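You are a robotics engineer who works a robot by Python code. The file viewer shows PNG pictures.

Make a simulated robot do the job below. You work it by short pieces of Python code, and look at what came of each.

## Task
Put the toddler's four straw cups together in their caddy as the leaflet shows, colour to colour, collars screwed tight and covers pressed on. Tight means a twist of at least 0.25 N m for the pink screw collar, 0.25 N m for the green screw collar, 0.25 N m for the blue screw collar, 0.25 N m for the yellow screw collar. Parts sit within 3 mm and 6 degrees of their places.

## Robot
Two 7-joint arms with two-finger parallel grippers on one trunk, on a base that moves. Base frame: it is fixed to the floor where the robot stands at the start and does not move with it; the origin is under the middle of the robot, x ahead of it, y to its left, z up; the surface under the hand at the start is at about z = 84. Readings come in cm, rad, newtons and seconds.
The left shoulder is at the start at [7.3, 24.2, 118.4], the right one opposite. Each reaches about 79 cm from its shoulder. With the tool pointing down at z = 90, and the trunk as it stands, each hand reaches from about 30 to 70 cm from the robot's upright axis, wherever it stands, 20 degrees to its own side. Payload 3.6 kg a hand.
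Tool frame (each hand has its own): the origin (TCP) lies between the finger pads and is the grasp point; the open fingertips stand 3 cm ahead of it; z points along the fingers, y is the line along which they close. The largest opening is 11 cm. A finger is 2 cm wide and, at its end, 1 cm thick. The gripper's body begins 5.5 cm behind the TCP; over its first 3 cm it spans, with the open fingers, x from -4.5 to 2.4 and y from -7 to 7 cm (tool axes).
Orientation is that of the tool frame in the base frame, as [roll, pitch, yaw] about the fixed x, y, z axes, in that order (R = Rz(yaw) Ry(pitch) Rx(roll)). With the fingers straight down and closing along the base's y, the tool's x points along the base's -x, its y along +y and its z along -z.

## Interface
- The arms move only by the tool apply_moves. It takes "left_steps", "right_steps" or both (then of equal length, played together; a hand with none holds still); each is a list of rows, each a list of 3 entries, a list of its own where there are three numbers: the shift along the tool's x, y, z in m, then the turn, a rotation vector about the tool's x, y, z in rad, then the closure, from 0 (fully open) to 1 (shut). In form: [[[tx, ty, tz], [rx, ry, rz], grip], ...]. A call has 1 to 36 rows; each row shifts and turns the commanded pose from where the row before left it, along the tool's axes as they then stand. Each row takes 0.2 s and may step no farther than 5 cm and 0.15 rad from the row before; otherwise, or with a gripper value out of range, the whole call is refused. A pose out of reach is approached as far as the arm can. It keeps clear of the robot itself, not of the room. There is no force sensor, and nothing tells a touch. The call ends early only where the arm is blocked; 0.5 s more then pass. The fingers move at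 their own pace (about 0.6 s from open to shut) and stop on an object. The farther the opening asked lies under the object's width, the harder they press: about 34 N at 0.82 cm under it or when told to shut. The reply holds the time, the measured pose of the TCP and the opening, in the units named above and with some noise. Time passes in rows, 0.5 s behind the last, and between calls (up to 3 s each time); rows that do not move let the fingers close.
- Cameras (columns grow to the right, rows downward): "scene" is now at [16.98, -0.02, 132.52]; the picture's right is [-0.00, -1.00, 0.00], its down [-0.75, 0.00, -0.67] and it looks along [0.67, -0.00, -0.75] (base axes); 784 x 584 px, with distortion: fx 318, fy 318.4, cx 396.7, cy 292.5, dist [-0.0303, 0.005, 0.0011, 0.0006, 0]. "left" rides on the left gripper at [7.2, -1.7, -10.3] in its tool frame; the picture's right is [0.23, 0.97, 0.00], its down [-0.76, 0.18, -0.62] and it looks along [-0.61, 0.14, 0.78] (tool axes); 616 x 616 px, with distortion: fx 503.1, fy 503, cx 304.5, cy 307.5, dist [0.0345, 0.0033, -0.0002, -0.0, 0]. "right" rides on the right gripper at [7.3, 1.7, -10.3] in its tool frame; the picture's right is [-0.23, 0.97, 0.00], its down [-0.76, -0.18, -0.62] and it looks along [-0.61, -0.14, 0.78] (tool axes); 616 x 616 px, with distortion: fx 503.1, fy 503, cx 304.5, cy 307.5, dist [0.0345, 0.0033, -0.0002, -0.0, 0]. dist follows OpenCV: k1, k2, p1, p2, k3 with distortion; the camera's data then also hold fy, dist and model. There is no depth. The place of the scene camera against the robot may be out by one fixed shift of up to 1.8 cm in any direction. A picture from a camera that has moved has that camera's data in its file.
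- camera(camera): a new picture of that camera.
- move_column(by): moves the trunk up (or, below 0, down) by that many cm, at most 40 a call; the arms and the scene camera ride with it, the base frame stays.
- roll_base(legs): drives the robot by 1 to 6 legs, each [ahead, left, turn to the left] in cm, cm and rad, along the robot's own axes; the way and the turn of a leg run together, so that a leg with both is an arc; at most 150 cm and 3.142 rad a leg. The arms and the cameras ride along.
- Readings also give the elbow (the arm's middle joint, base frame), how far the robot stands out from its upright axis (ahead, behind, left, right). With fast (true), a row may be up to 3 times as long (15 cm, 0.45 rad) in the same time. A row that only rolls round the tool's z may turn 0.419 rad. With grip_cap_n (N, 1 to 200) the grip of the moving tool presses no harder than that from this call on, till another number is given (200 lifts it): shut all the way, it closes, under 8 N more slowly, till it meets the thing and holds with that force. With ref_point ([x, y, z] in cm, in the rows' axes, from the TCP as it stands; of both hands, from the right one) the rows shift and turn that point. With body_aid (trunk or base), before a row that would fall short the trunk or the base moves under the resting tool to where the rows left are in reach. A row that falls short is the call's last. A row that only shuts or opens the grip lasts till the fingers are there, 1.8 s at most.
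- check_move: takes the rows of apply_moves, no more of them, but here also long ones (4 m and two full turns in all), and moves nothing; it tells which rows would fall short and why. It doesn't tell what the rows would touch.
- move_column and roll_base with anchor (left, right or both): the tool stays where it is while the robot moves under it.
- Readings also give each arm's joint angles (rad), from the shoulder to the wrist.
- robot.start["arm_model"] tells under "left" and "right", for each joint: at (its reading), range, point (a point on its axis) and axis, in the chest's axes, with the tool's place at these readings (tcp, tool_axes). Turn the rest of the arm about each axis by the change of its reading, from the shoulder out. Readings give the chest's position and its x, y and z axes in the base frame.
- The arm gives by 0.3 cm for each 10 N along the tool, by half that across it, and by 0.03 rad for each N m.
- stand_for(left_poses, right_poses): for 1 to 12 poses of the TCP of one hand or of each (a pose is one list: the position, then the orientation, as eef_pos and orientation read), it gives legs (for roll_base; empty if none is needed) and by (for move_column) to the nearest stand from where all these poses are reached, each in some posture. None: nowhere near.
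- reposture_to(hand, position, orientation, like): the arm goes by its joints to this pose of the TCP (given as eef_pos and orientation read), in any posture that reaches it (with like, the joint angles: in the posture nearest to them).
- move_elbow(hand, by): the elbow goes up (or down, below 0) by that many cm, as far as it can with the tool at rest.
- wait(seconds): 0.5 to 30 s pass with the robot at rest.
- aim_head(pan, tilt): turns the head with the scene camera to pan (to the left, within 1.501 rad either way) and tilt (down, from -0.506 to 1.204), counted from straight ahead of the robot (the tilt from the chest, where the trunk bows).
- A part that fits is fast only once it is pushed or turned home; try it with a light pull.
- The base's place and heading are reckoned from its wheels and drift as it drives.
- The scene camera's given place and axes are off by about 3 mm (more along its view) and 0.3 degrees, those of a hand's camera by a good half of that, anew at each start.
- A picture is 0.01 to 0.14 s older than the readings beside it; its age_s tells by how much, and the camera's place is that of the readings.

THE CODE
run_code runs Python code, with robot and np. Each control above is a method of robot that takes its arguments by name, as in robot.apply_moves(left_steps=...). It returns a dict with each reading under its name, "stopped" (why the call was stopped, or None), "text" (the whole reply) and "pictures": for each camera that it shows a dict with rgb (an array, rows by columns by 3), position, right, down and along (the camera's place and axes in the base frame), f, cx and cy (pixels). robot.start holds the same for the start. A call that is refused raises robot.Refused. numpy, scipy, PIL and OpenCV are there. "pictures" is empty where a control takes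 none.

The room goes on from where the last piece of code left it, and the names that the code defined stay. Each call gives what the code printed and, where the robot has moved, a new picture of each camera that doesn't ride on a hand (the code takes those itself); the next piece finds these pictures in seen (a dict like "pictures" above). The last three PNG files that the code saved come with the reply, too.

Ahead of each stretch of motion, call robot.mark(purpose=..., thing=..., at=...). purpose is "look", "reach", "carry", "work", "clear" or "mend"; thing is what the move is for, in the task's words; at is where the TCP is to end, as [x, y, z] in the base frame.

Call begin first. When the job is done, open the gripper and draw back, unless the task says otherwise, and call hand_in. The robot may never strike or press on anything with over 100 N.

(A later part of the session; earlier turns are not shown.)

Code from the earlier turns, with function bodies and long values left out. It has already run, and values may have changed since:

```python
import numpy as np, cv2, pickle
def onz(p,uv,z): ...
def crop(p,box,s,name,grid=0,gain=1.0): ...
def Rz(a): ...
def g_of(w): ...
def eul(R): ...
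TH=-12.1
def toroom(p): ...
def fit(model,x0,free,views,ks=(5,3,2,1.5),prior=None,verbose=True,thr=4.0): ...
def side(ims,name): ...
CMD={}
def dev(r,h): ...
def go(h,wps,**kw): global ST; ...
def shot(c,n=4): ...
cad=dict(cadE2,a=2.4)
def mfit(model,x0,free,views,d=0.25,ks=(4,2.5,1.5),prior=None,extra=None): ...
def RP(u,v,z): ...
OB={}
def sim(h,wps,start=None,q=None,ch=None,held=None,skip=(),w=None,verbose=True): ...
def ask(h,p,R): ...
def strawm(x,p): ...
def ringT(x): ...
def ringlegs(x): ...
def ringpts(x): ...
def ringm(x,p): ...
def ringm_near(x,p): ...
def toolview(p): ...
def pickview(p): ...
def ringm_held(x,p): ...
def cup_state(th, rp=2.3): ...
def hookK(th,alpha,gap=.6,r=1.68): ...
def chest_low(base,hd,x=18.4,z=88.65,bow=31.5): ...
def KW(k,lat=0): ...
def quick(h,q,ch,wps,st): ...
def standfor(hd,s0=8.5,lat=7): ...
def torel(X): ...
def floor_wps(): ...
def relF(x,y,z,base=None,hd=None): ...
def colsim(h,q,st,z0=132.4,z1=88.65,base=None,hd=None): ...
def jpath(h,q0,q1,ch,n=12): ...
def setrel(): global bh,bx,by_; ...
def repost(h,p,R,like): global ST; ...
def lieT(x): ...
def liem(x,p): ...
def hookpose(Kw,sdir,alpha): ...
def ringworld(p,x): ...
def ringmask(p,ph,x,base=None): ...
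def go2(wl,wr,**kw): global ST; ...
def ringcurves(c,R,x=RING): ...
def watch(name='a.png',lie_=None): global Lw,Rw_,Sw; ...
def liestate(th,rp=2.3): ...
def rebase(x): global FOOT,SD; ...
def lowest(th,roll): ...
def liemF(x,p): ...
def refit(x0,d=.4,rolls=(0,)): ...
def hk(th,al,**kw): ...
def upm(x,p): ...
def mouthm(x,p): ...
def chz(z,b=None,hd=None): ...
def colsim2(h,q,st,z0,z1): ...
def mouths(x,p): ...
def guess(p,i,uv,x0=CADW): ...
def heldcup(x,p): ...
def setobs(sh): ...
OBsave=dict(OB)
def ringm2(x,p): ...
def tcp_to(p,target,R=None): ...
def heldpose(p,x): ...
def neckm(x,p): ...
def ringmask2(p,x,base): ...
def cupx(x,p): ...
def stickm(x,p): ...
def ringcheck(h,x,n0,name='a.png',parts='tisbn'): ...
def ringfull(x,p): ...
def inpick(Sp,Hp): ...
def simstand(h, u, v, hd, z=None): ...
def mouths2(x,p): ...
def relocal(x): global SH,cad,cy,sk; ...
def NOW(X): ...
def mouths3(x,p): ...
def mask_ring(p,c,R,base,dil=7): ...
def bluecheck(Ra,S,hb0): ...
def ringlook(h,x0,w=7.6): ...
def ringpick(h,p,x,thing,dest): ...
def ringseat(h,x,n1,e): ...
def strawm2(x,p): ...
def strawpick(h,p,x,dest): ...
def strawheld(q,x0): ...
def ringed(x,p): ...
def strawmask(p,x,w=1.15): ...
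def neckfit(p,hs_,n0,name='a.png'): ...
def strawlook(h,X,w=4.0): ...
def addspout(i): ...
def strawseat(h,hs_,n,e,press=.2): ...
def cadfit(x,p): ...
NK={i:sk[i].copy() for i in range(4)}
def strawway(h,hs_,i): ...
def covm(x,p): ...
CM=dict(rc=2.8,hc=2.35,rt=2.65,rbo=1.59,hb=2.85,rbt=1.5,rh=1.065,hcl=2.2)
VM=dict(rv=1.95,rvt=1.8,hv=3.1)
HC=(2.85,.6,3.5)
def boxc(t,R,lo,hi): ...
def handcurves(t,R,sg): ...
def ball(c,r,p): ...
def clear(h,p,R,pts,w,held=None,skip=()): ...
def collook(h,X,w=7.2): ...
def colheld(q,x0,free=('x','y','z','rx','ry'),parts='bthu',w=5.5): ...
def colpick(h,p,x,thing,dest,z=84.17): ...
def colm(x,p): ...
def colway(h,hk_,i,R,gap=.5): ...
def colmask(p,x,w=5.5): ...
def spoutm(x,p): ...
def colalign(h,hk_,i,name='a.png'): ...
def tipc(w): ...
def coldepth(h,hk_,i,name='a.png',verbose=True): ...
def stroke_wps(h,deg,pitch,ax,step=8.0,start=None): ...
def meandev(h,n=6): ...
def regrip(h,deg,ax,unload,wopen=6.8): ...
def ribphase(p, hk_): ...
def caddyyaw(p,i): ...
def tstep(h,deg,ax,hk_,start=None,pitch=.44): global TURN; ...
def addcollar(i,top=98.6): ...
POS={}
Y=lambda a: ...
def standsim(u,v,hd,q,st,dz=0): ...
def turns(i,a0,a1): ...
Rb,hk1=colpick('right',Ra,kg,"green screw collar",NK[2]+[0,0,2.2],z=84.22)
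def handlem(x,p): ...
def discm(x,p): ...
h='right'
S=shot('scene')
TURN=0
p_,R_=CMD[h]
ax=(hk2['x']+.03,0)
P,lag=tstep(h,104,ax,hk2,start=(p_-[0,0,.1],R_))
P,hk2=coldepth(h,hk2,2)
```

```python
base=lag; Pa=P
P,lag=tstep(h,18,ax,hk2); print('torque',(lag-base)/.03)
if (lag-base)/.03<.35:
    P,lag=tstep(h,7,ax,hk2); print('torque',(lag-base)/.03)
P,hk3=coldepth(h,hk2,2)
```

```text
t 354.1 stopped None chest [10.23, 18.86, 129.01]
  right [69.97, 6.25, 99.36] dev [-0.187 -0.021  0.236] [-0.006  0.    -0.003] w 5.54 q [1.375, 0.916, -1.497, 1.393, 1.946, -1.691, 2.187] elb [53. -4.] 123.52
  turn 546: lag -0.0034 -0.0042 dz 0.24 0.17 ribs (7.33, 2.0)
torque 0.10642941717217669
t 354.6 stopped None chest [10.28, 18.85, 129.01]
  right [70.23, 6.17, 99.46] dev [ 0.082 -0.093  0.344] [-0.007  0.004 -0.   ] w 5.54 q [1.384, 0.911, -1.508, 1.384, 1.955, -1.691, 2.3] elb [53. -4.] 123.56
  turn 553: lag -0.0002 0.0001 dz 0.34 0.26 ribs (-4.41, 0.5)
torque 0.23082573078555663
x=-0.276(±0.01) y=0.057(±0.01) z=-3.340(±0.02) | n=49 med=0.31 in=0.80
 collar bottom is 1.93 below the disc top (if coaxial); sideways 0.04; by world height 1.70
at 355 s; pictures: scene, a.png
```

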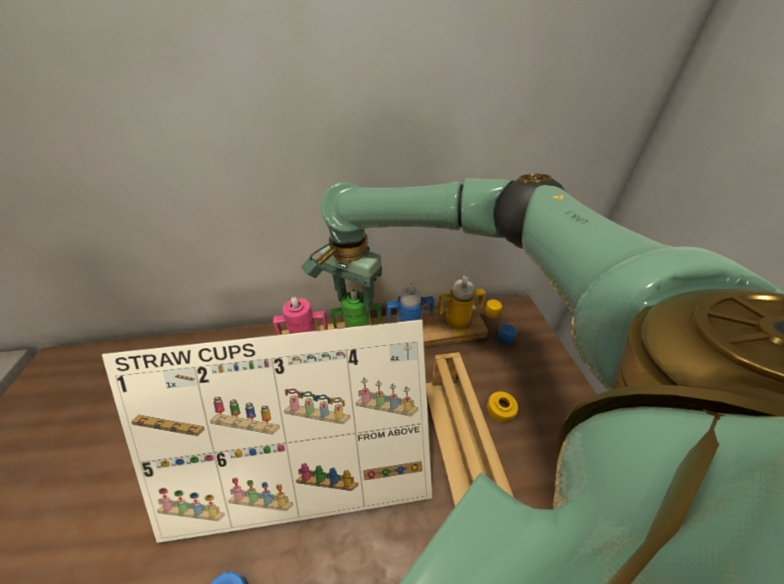

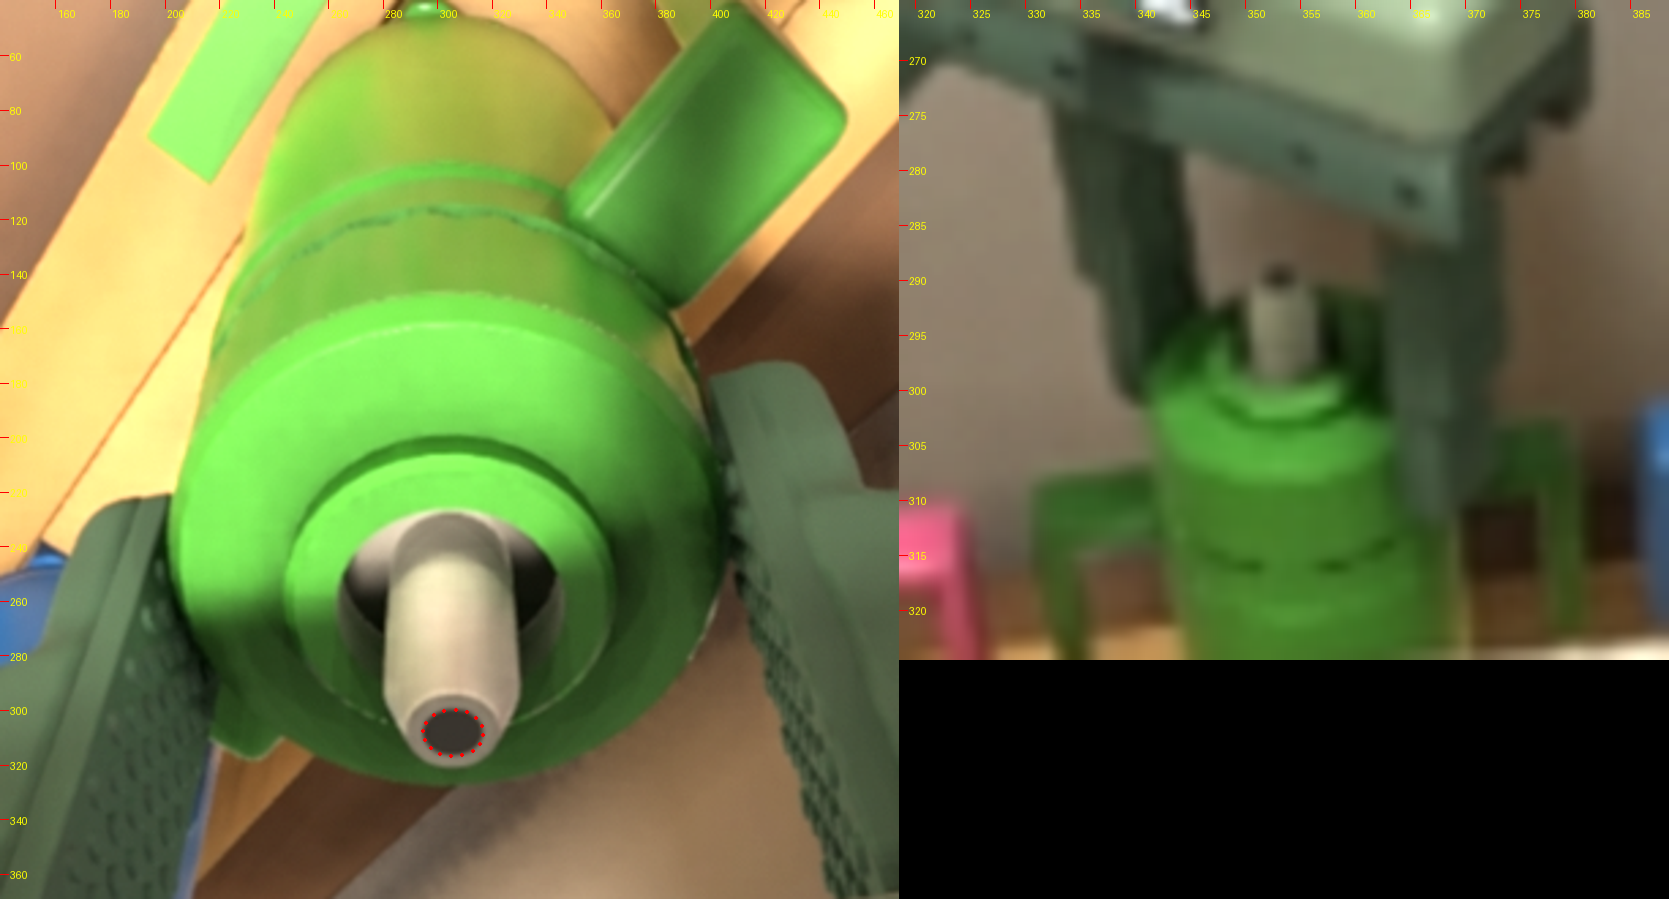

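```python
go(h,[dict(g=1,g0=1,n=1)],grip_cap_n=16); print(meandev(h,2))
P,lag=tstep(h,7,ax,hk3); print('torque',(lag-base)/.03)
P,hk3=coldepth(h,hk3,2)
```

```text
t 355.2 stopped None chest [10.26, 18.84, 129.01]
  right [70.18, 6.14, 99.45] dev [ 0.032 -0.123  0.334] [-0.002  0.001 -0.002] w 5.53 q [1.382, 0.915, -1.506, 1.389, 1.95, -1.686, 2.302] elb [53. -3.] 123.72
(array([-0.115, -0.148,  0.25 ]), array([-0.002,  0.   , -0.003]), array([0., 0., 0.]))
t 356.0 stopped None chest [10.28, 18.85, 129.01]
  right [70.22, 6.16, 99.45] dev [ 0.081 -0.097  0.343] [-0.002  0.003  0.006] w 5.46 q [1.388, 0.915, -1.517, 1.388, 1.953, -1.681, 2.412] elb [53. -4.] 123.45
  turn 560: lag 0.0060 0.0051 dz 0.34 0.23 ribs (1.18, 1.4)
torque 0.41811796389850625
x=-0.405(±0.01) y=0.054(±0.01) z=-3.283(±0.02) | n=52 med=0.32 in=0.79
 collar bottom is 1.89 below the disc top (if coaxial); sideways 0.04; by world height 1.67
at 356 s; pictures: scene, a.png
```

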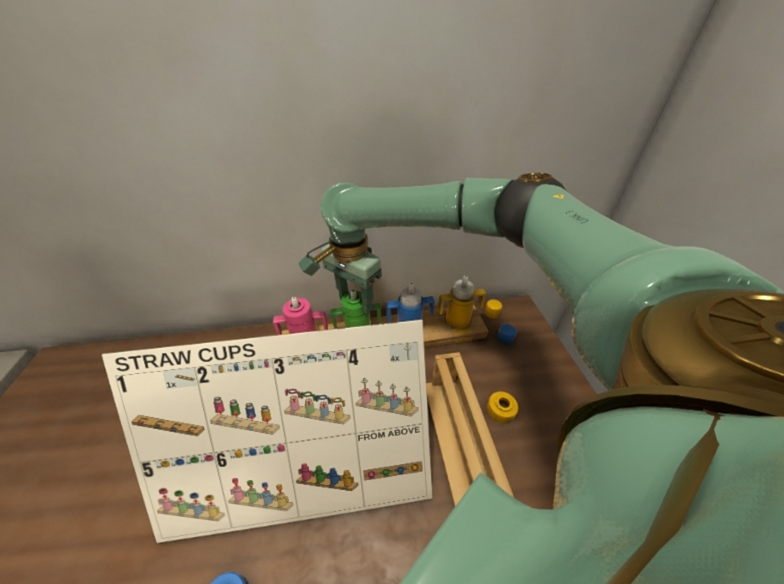

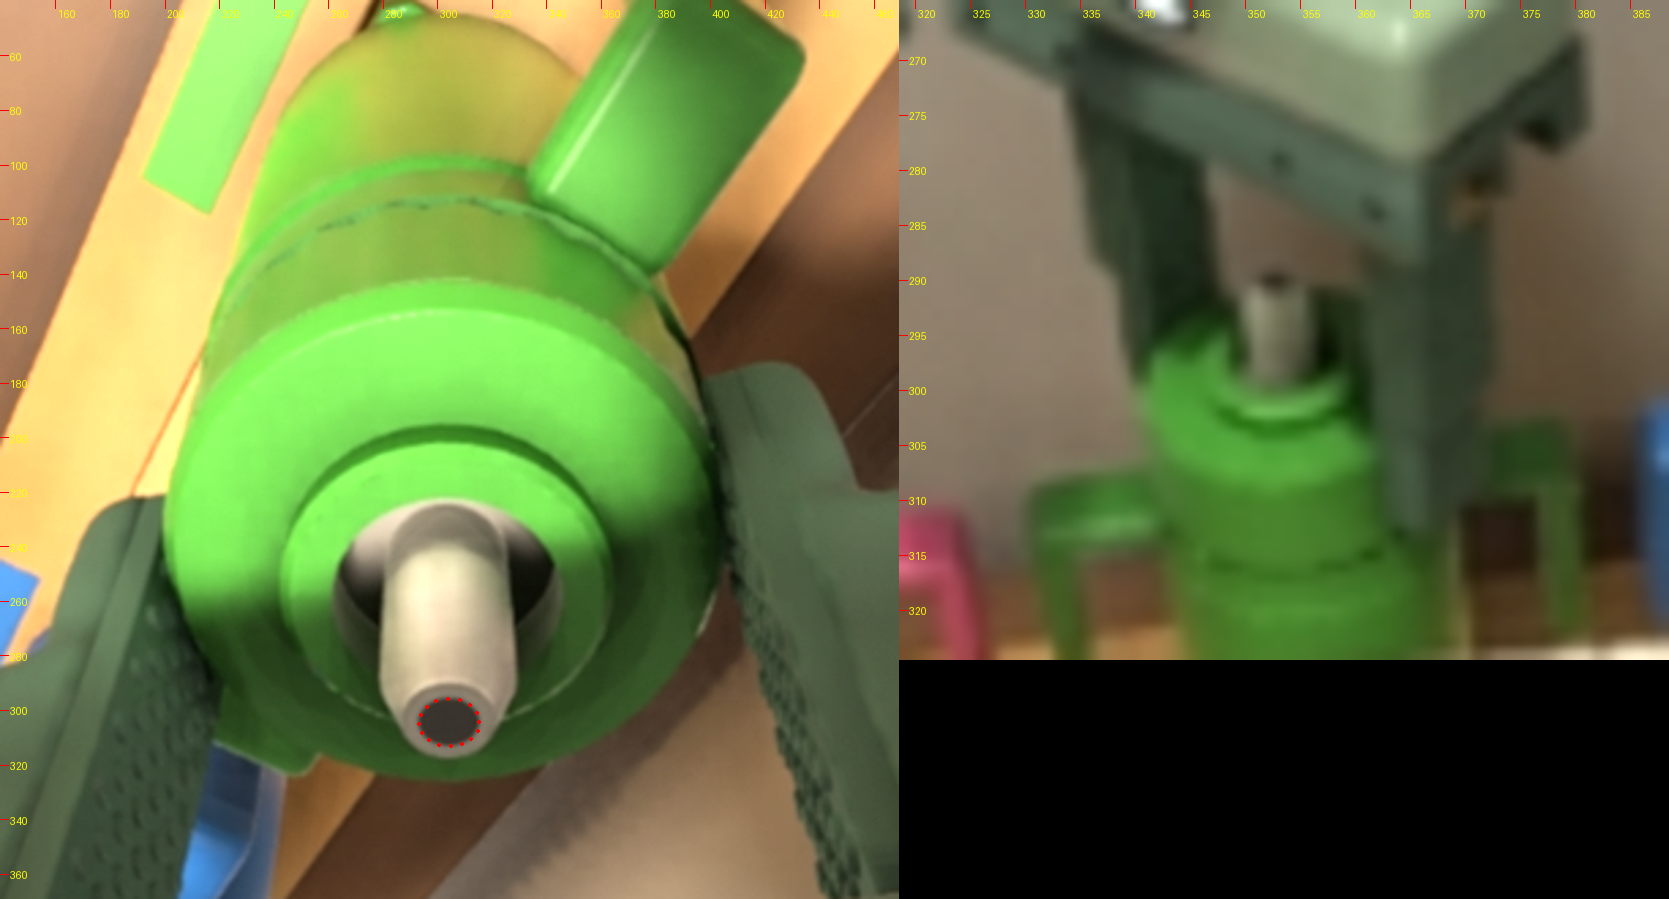

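```python
S2=shot('scene')
for nm,SS in (('before',S),('now',S2)):
    for i in (0,1):
        x=fit(discm,dict(x=NK[i][0],y=NK[i][1],z=NK[i][2]),['x','y'],[SS],ks=(3,2,1.5),verbose=False); print(nm,i,np.round([x['x']-NK[i][0],x['y']-NK[i][1]],2))
    SS['kparts']='tho'; x=fit(colm,dict(CM,x=NK[3][0],y=NK[3][1],z=NK[3][2]+.2-1.97),['x','y'],[SS],ks=(3,2,1.5),verbose=False); print(nm,3,np.round([x['x']-NK[3][0],x['y']-NK[3][1]],2))
    x=mfit(covm,dict(VM,x=POS['bcov'][0],y=POS['bcov'][1],z=84.2),['x','y'],[SS],d=.3,ks=(3,2,1.5))
x=caddyyaw(P,2); print(x['x']-cad['x'],x['y']-cad['y'],x['yaw'],cad['yaw'])
side([crop(S,(260,260,530,360),6,None,20,1.2)],'a.png'); side([crop(S2,(260,260,530,360),6,None,20,1.2)],'b.png')
```

```text
before 0 [ 0.24 -0.08]
before 1 [-0.05  0.04]
before 3 [-0.16  0.01]
x=58.517(±0.04) y=-26.867(±0.04) | n=70 med=0.24 in=0.91
now 0 [ 0.24 -0.06]
now 1 [-0.06  0.03]
now 3 [-0.21  0.04]
x=58.501(±0.04) y=-26.863(±0.04) | n=68 med=0.30 in=0.93
-0.023729623251512066 0.19163640688656153 -10.236132470854557 -10.429800489833141
at 356 s; pictures: a.png, b.png
```

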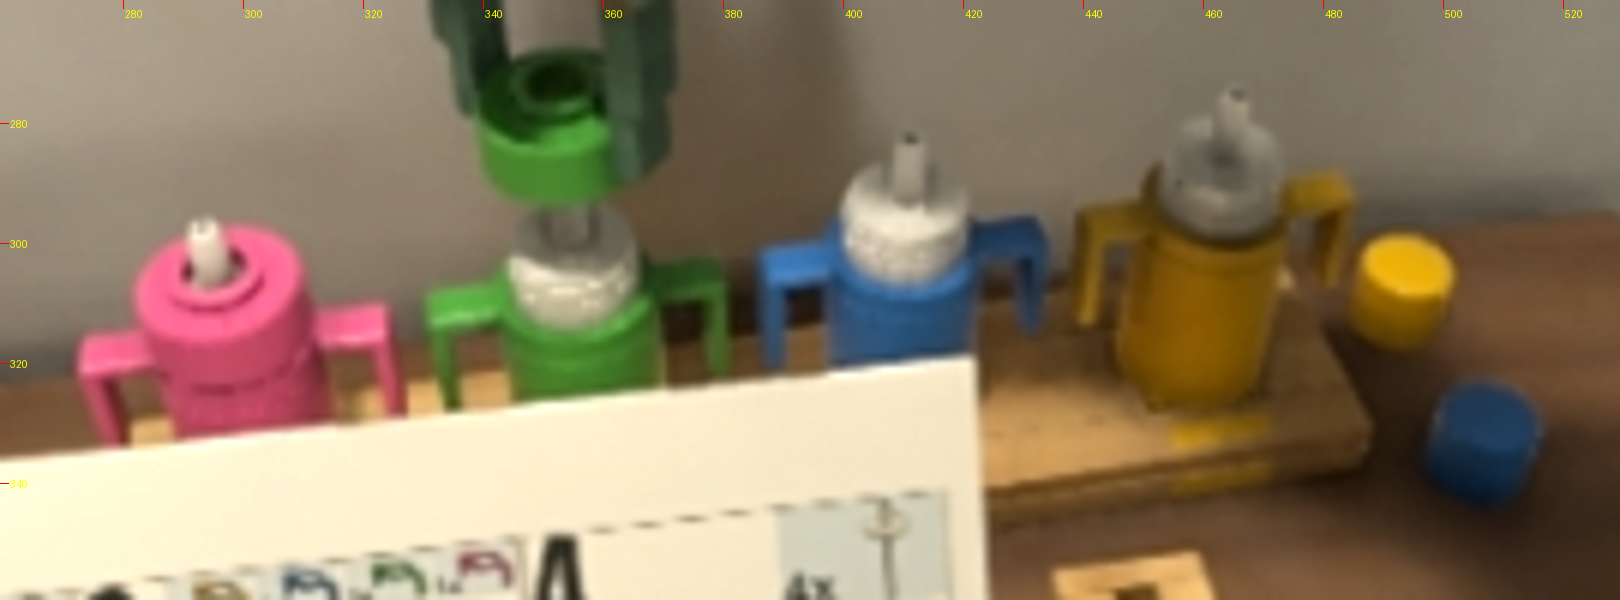

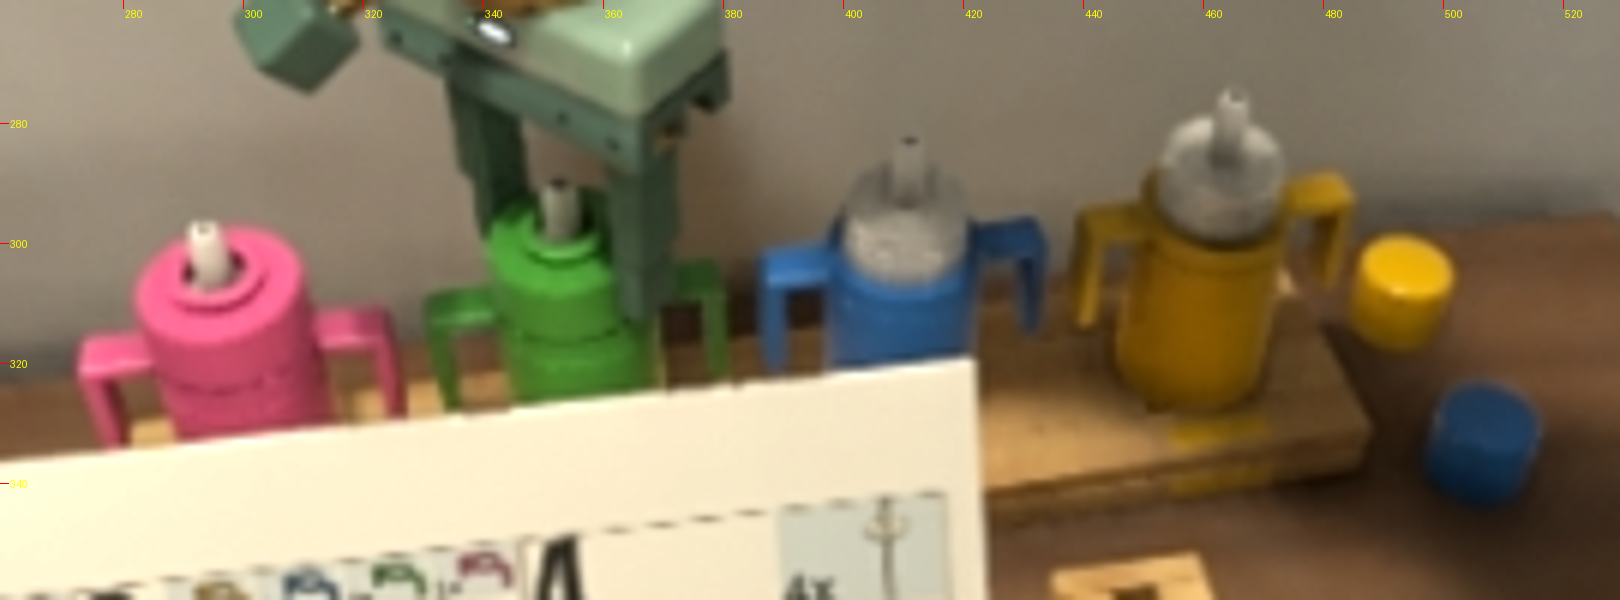

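```python
robot.apply_moves  # same stroke, firmer grip
ws=stroke_wps(h,4,.44,ax); r=go(h,[dict(g=1,g0=1,n=1)]+ws,grip_cap_n=21); TURN+=4
P=shot(h); m=meandev(h,2); print(TURN,dev(r,h)[1][2],m[1][2],'torque',(m[1][2]-base)/.03,ribphase(P,hk3))
P,hk4=coldepth(h,hk3,2)
```

```text
t 357.0 stopped None chest [10.28, 18.83, 129.01]
  right [70.22, 6.08, 99.17] dev [ 0.086 -0.173  0.068] [-0.007 -0.004  0.003] w 5.35 q [1.393, 0.916, -1.525, 1.396, 1.948, -1.677, 2.492] elb [53. -3.] 123.84
564 0.002805133773494227 0.003875662547399236 torque 0.3621298705867306 (7.46, 0.5)
x=-0.534(±0.01) y=0.068(±0.01) z=-3.255(±0.02) | n=50 med=0.25 in=0.84
 collar bottom is 1.85 below the disc top (if coaxial); sideways 0.03; by world height 1.61
at 357 s; pictures: scene, a.png
```

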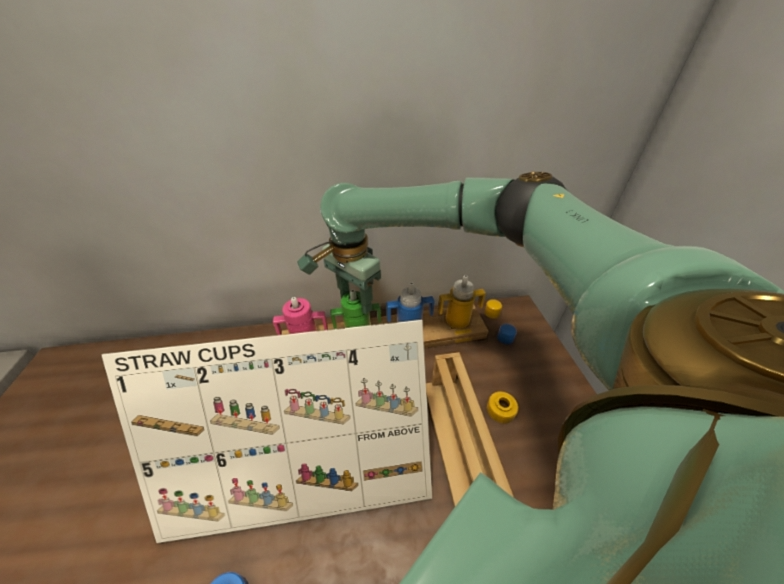

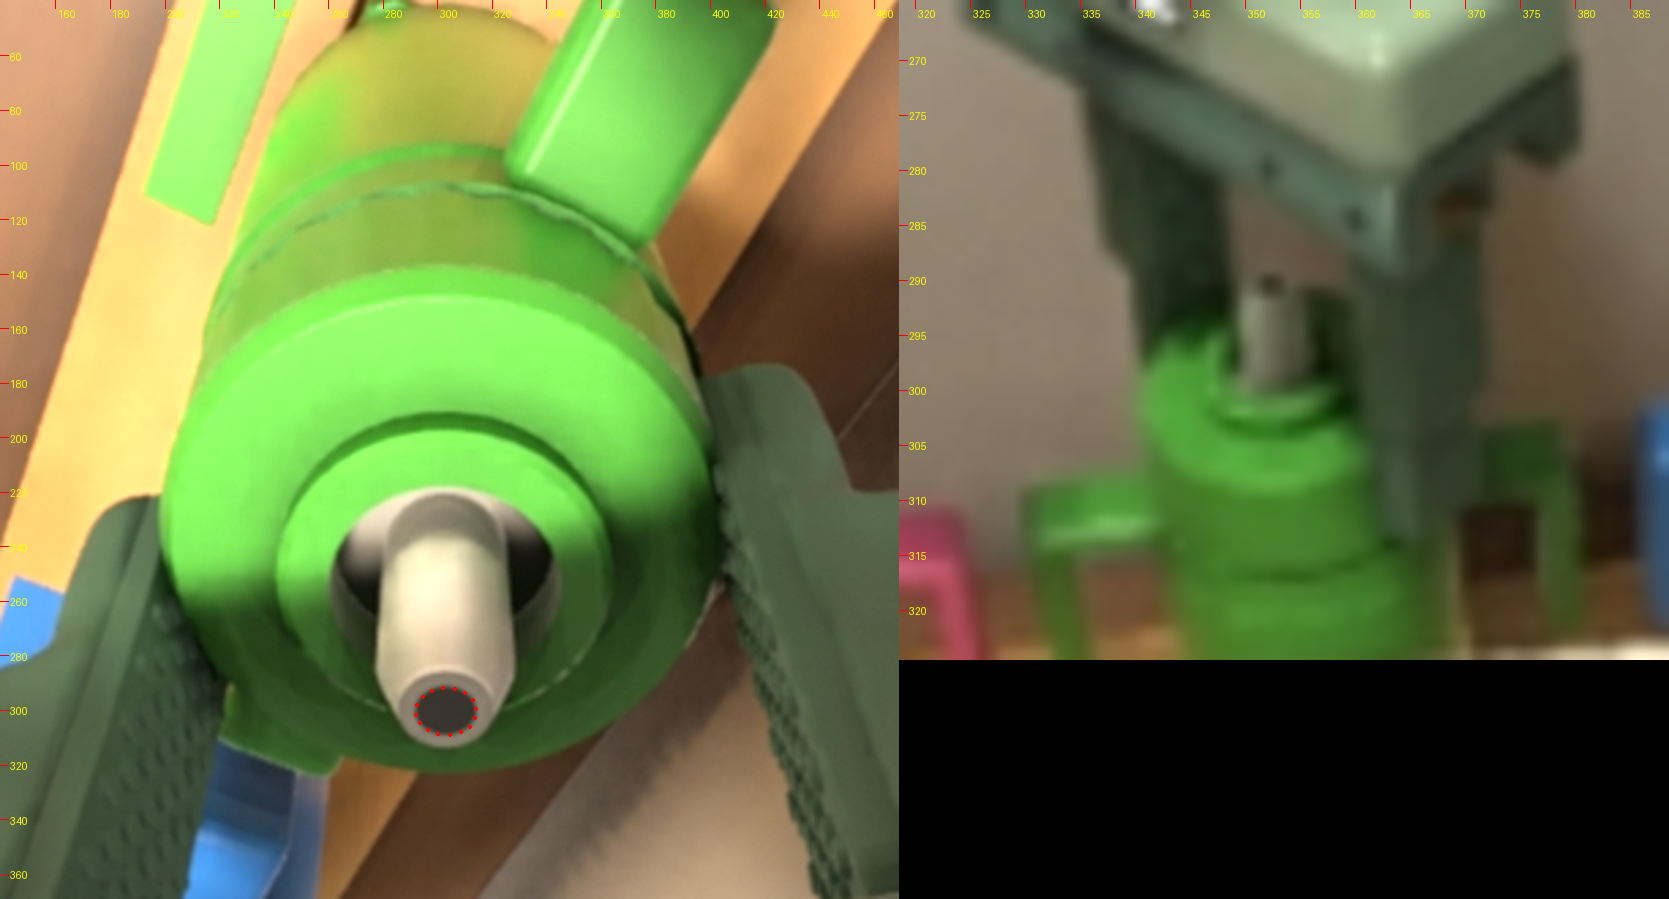

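```python
p_,R_=CMD[h]; ax=(-.45,0)
ws=stroke_wps(h,3.5,0,ax,start=(p_-R_[:,0]*.15,R_)); r=go(h,ws); TURN+=3.5
P=shot(h); m=meandev(h,2); print(TURN,dev(r,h)[1][2],m[1][2],'torque',(m[1][2]-base)/.03,ribphase(P,hk4))
P,hk5=coldepth(h,hk4,2)
```

```text
t 357.7 stopped None chest [10.26, 18.85, 129.01]
  right [70.18, 6.1, 99.41] dev [-0.002 -0.009  0.308] [-0.005  0.003  0.015] w 5.35 q [1.395, 0.916, -1.527, 1.388, 1.955, -1.676, 2.532] elb [53. -4.] 123.88
567.5 0.01488311687809832 0.015929213394304302 torque 0.7639148988168994 (-5.91, 2.8)
x=-0.620(±0.01) y=0.118(±0.01) z=-3.174(±0.02) | n=46 med=0.24 in=0.87
 collar bottom is 1.87 below the disc top (if coaxial); sideways -0.01; by world height 1.58
at 358 s; pictures: scene, a.png
```

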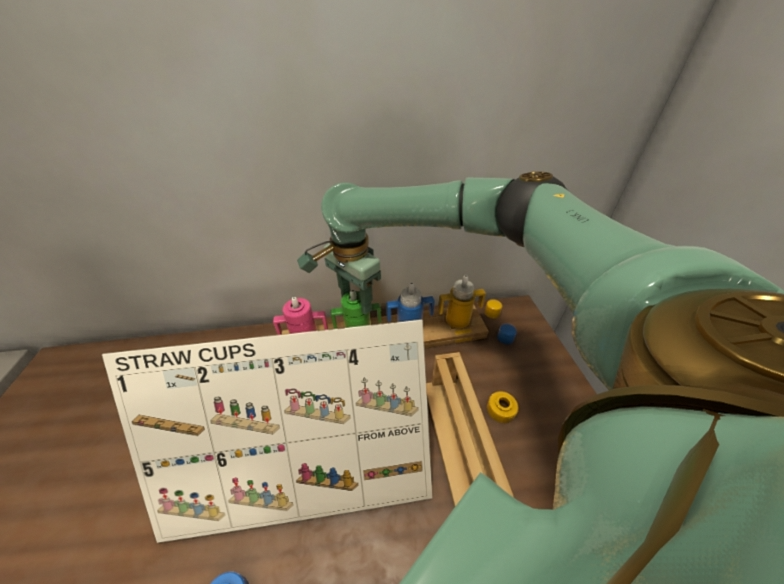

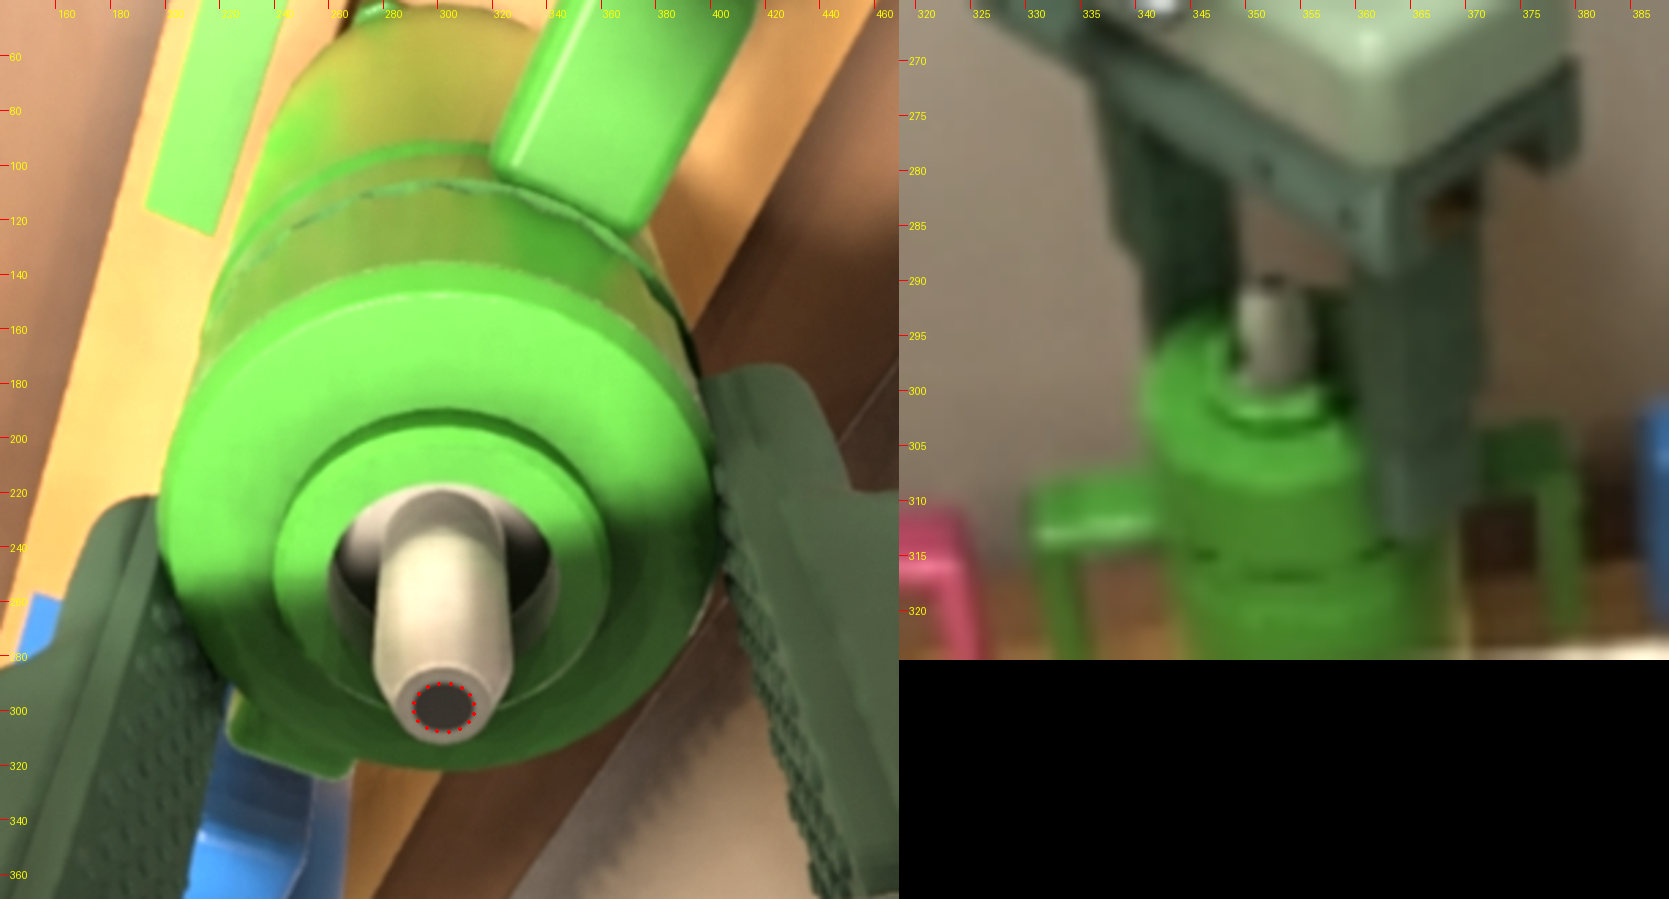

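```python
addcollar(2)
X=POS['ycol']; print(toroom(X))
S=shot('scene'); S['kparts']='bthos'; x=mfit(colm,dict(CM,x=X[0],y=X[1],z=84.2),['x','y'],[S],d=.3,ks=(3,2,1.5)); print(x['x']-X[0],x['y']-X[1]); X=np.array([x['x'],x['y'],84.2]); POS['ycol']=X
p_,R_=CMD[h]
for ya in (80,100):
    w1=[dict(d=[0,0,6.2],g=g_of(7.2)),dict(p=RP(59,0,106),R=Y(30)),dict(p=X+[0,0,17]+Rz(TH)@[1,-1,0],R=Y(ya)),dict(p=X+[0,0,8.5])]
    T0=colway(h,hk1,0,Y(140))
    w2=[dict(p=X+[0,0,3.5]),dict(d=[0,0,2],g=g_of(5.4),held=HC,skip=('ycol',)),dict(p=X+[0,0,12]+Rz(TH)@[5,-1,0]),dict(p=np.array([*(T0[:2]-(Rz(TH)@[7,0,0])[:2]),106.2]),R=Y(135)),dict(p=T0+[0,0,3.6],R=Y(140)),dict(p=T0-[0,0,2],skip=('ycol','cup0','spout0'))]
    print(ya); _=sim(h,w1+w2+stroke_wps(h,214,.44,(0,0),step=72,start=(T0-[0,0,2],Y(140))),w=7.2)
```

```text
[45.35  -5.264]
x=43.254(±0.02) y=-15.093(±0.03) | n=123 med=0.33 in=0.97
0.015602697657740805 -0.4392947518858836
80
[67.3 20.7] 105.3 err 0.0 lim 0.38 q6min 1.69 q [ 1.51  0.95 -1.52  1.44  2.08 -1.82  2.63] elb [53. -4.] 126 col2:fing=0.6 cup2:fing=1.2 spout2:fing=2.8
[59.  0.] 106.0 err 0.0 lim 0.46 q6min 1.71 q [ 1.35  1.66 -1.43  2.01  2.05 -1.71  1.  ] elb [ 41. -22.] 129 spout2:fing=1.8 spout1:fing=3.8 col2:fing=3.8
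[46.5 -6.7] 101.2 err 0.0 lim 0.12 q6min 1.39 q [ 1.34  2.05 -1.74  2.4   1.73 -1.39  0.02] elb [ 30. -28.] 132 
[45.5 -5.7] 92.7 err 0.0 lim 0.13 q6min 1.11 q [ 1.33  1.86 -2.05  2.29  1.36 -1.11  0.12] elb [ 35. -26.] 130 ycol:fing=2.9 rack:body=4.6
[45.5 -5.7] 87.7 err 0.0 lim 0.25 q6min 0.93 q [ 1.31  1.72 -2.19  2.17  1.19 -0.93  0.19] elb [ 39. -24.] 128 ycol:fing=0.7 rack:body=2.2
[45.5 -5.7] 89.7 err 0.0 lim 0.29 q6min 0.97 q [ 1.32  1.78 -2.14  2.22  1.26 -1.01  0.16] elb [ 37. -25.] 129 rack:body=2.2
[50.5 -6.7] 96.2 err 0.0 lim 0.29 q6min 1.05 q [ 1.38  1.89 -1.89  2.19  1.63 -1.26 -0.04] elb [ 35. -26.] 130 rack:body=3.1
[60.9 -3.3] 106.2 err 0.0 lim 0.34 q6min 1.30 q [ 1.53  1.69 -1.59  1.92  2.07 -1.74 -0.95] elb [ 40. -23.] 129 spout0:held=3.6 cup0:held=3.9 rack:held=4.2
[67.9 -3.3] 105.2 err 0.0 lim 0.66 q6min 1.72 q [ 1.53  1.52 -1.6   1.58  2.09 -1.72 -1.21] elb [ 44. -20.] 128 spout0:held=1.1 cup0:held=3.9 backwall:=4.0
[67.9 -3.3] 99.6 err 0.0 lim 0.80 q6min 1.50 q [ 1.43  1.48 -1.67  1.54  2.   -1.5  -1.3 ] elb [ 45. -19.] 127 cup1:fing=3.5 backwall:=4.0
[67.9 -3.3] 99.5 err 0.0 lim 0.86 q6min 1.49 q [ 1.46  1.48 -1.7   1.54  2.   -1.49 -0.06] elb [ 45. -19.] 127 cup1:fing=3.7 backwall:=4.5
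[67.9 -3.3] 99.5 err 0.0 lim 0.83 q6min 1.49 q [ 1.49  1.48 -1.74  1.53  2.   -1.49  1.18] elb [ 45. -19.] 128 cup1:fing=3.0 backwall:=4.6
[67.9 -3.3] 99.4 err 0.0 lim 0.58 q6min 1.48 q [ 1.51  1.47 -1.77  1.53  2.   -1.48  2.42] elb [ 45. -19.] 128 cup1:fing=2.9 backwall:=4.5
100
[67.3 20.7] 105.3 err 0.0 lim 0.38 q6min 1.69 q [ 1.51  0.95 -1.52  1.44  2.08 -1.82  2.63] elb [53. -4.] 126 col2:fing=0.6 cup2:fing=1.2 spout2:fing=2.8
[59.  0.] 106.0 err 0.0 lim 0.46 q6min 1.71 q [ 1.35  1.66 -1.43  2.01  2.05 -1.71  1.  ] elb [ 41. -22.] 129 spout2:fing=1.8 spout1:fing=3.8 col2:fing=3.8
[46.5 -6.7] 101.2 err 0.0 lim 0.12 q6min 1.40 q [ 1.36  2.05 -1.75  2.4   1.73 -1.4  -0.33] elb [ 30. -28.] 132 
[45.5 -5.7] 92.7 err 0.0 lim 0.13 q6min 1.12 q [ 1.35  1.87 -2.06  2.29  1.37 -1.12 -0.23] elb [ 35. -26.] 129 ycol:fing=2.9 rack:body=4.5
[45.5 -5.7] 87.7 err 0.0 lim 0.25 q6min 0.94 q [ 1.33  1.72 -2.21  2.17  1.19 -0.94 -0.16] elb [ 39. -24.] 128 ycol:fing=0.8 rack:body=2.2
[45.5 -5.7] 89.7 err 0.0 lim 0.29 q6min 0.97 q [ 1.35  1.78 -2.16  2.22  1.26 -1.01 -0.19] elb [ 37. -25.] 129 rack:body=2.2
[50.5 -6.7] 96.2 err 0.0 lim 0.29 q6min 1.05 q [ 1.4   1.89 -1.91  2.19  1.64 -1.26 -0.39] elb [ 35. -26.] 130 rack:body=3.1
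[60.9 -3.3] 106.2 err 0.0 lim 0.34 q6min 1.31 q [ 1.54  1.69 -1.6   1.92  2.07 -1.74 -0.95] elb [ 40. -23.] 129 spout0:held=3.6 cup0:held=3.9 rack:held=4.2
[67.9 -3.3] 105.2 err 0.0 lim 0.66 q6min 1.72 q [ 1.54  1.52 -1.61  1.58  2.09 -1.72 -1.21] elb [ 44. -20.] 128 spout0:held=1.1 cup0:held=3.9 backwall:=4.0
[67.9 -3.3] 99.6 err 0.0 lim 0.80 q6min 1.50 q [ 1.44  1.48 -1.68  1.54  2.   -1.5  -1.3 ] elb [ 45. -19.] 127 cup1:fing=3.5 backwall:=4.0
[67.9 -3.3] 99.5 err 0.0 lim 0.85 q6min 1.49 q [ 1.47  1.48 -1.71  1.54  2.   -1.49 -0.06] elb [ 45. -19.] 127 cup1:fing=3.7 backwall:=4.5
[67.9 -3.3] 99.5 err 0.0 lim 0.82 q6min 1.48 q [ 1.49  1.48 -1.74  1.53  2.   -1.48  1.18] elb [ 45. -19.] 128 cup1:fing=3.0 backwall:=4.6
[67.9 -3.3] 99.4 err 0.0 lim 0.58 q6min 1.48 q [ 1.52  1.47 -1.77  1.53  2.   -1.48  2.42] elb [ 45. -19.] 128 cup1:fing=2.9 backwall:=4.5
at 358 s; pictures: none, as the robot has not moved
```

```python
robot.mark(purpose="clear",thing="green screw collar",at=[float(v) for v in CMD[h][0]+[0,0,6.4]])
go(h,[dict(d=[0,0,.2],g=g_of(7.2),g0=g_of(7.2),n=2),dict(d=[0,0,6.2],n=3)],grip_cap_n=11)
robot.mark(purpose="reach",thing="yellow screw collar",at=[float(v) for v in X+[0,0,3.5]])
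go(h,[dict(p=RP(59,1,106),R=Y(35)),dict(p=RP(49,-6,99),R=Y(88)),dict(p=X+[0,0,8.5],R=Y(90))])
P,x=collook(h,X)
S=shot('scene'); crop(S,(260,250,560,440),5,'a.png',20,1.2)
```

```text
t 359.1 stopped None chest [10.3, 18.86, 129.01]
  right [69.97, 6.03, 105.81] dev [-0.212 -0.079  0.308] [ 0.    -0.003 -0.004] w 7.28 q [1.518, 0.956, -1.518, 1.454, 2.08, -1.827, 2.637] elb [53. -4.] 126.74
t 364.5 stopped None chest [10.27, 18.85, 129.02]
  right [43.21, -15.07, 92.74] dev [-0.044  0.023  0.04 ] [ 0.003 -0.005 -0.006] w 7.28 q [1.236, 1.852, -1.972, 2.302, 1.344, -1.079, -0.026] elb [ 36. -26.] 130.57
x=43.425(±0.01) y=-15.039(±0.01) z=84.307(±0.02) | n=112 med=0.22 in=0.92
in tool [ 0.202 -0.143  8.463]
at 365 s; pictures: scene, b.png, a.png
```

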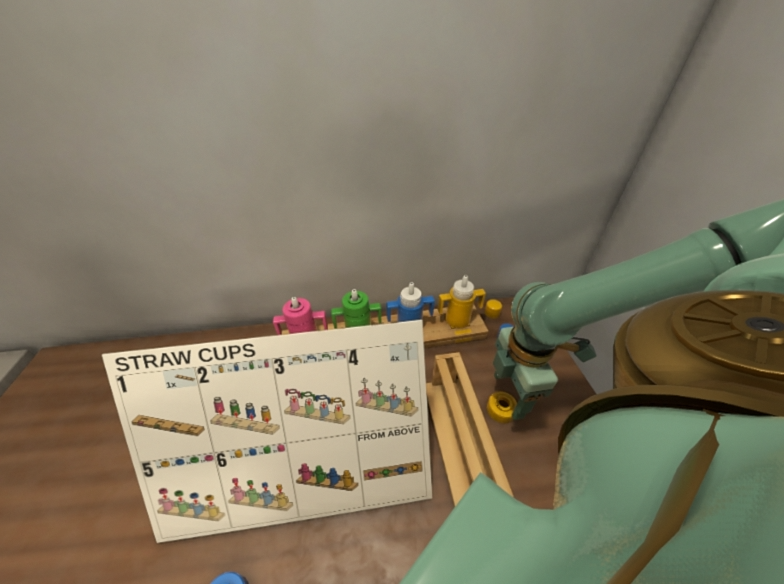

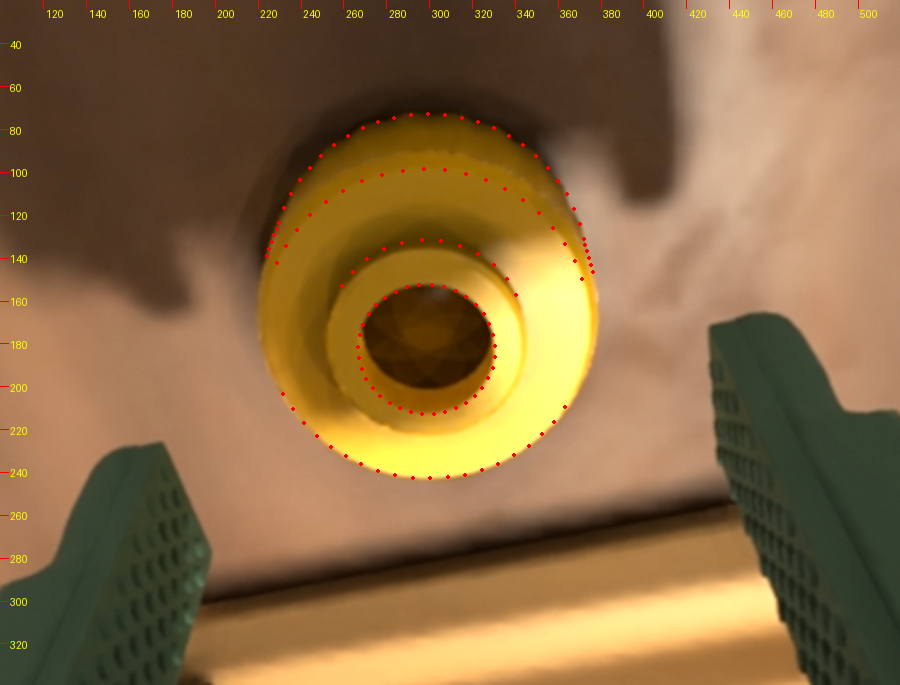

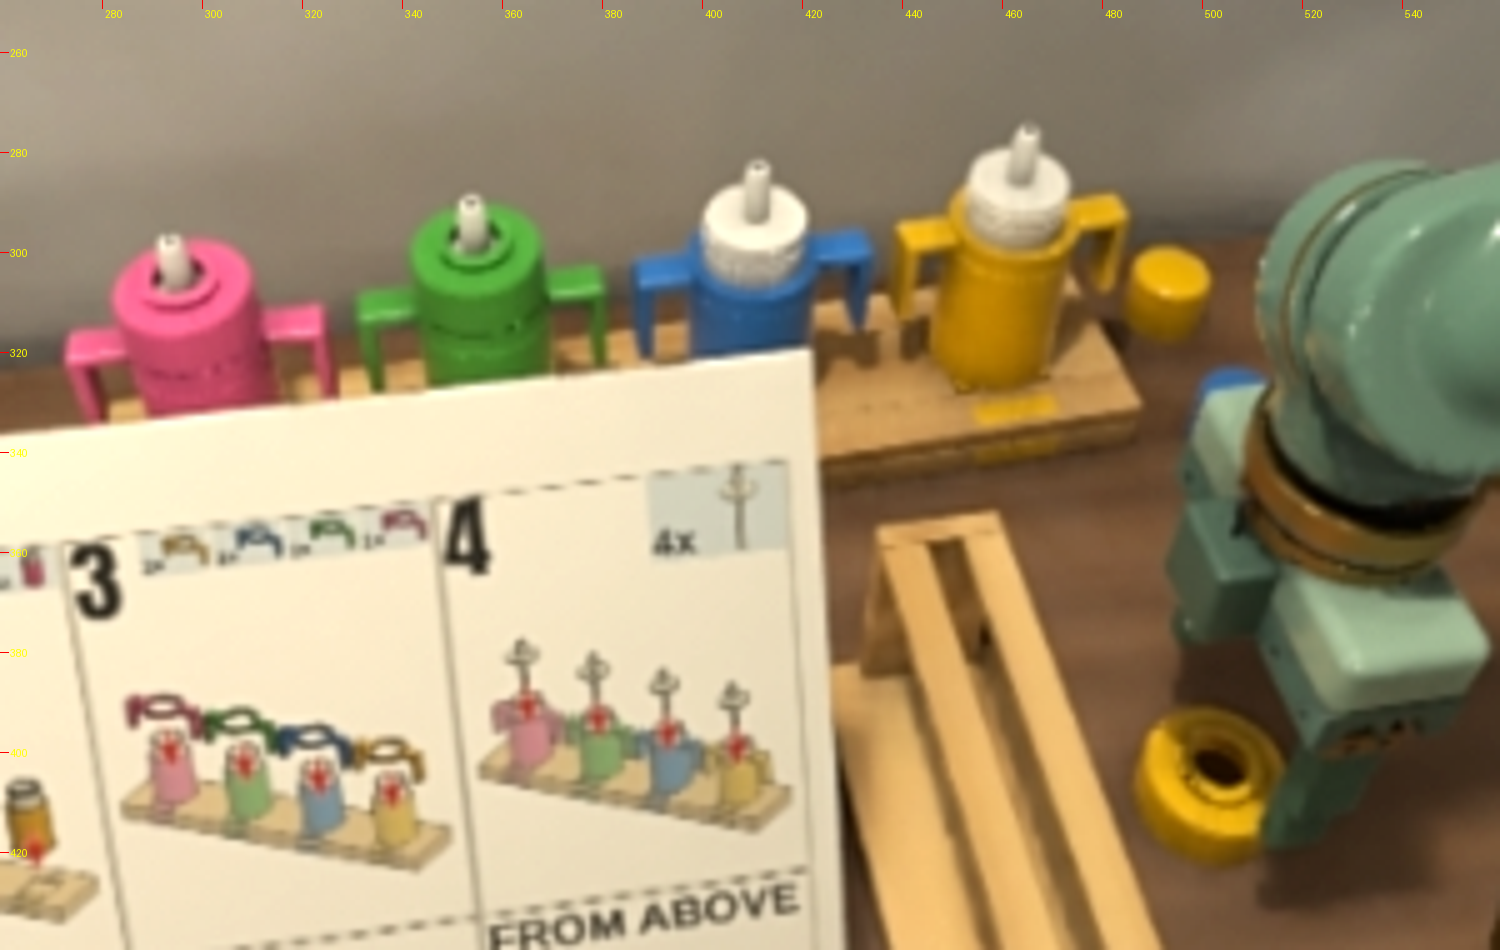

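```python
for i in (0,1):
    xx=fit(discm,dict(x=NK[i][0],y=NK[i][1],z=NK[i][2]),['x','y'],[S],ks=(3,2,1.5)); print(i,np.round([xx['x']-NK[i][0],xx['y']-NK[i][1]],2), onz(S,{0:(465,274.7),1:(411,282.4)}[i],NK[i][2]+2.97)-NK[i])
Q,hk1=colpick(h,P,x,"yellow screw collar",NK[0]+[0,0,2.1],z=84.2)
for D in (OB,OBsave): D.pop('ycol',None)
```

```text
x=65.925(±0.04) y=-17.523(±0.04) | n=45 med=0.18 in=0.89
0 [ 0.25 -0.06] [ 0.588 -0.127  2.97 ]
x=67.870(±0.04) y=-5.614(±0.03) | n=45 med=0.17 in=0.93
1 [0.01 0.02] [ 0.181 -0.03   2.97 ]
t 365.7 stopped None chest [10.26, 18.85, 129.02]
  right [43.47, -15.13, 87.69] dev [-0.006  0.187  0.059] [-0.001 -0.002 -0.006] w 6.65 q [1.182, 1.705, -2.07, 2.164, 1.204, -0.916, 0.019] elb [ 39. -24.] 128.4
t 366.8 stopped None chest [10.27, 18.85, 129.02]
  right [43.52, -15.18, 87.84] dev [0.044 0.137 0.209] [-0.001 -0.002 -0.006] w 5.54 q [1.182, 1.705, -2.068, 2.162, 1.208, -0.92, 0.019] elb [ 39. -24.] 128.4
t 367.7 stopped None chest [10.3, 18.85, 128.92]
  right [43.31, -15.21, 89.74] dev [-0.166  0.107  0.109] [-0.001 -0.002 -0.006] w 5.55 q [1.255, 1.768, -2.073, 2.215, 1.276, -0.998, -0.014] elb [ 38. -25.] 129.17
x=0.066(±0.01) y=0.048(±0.01) z=-3.442(±0.01) rx=-0.358(±0.22) ry=-0.124(±0.15) | n=94 med=0.23 in=0.97
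at 368 s; pictures: scene, a.png
```

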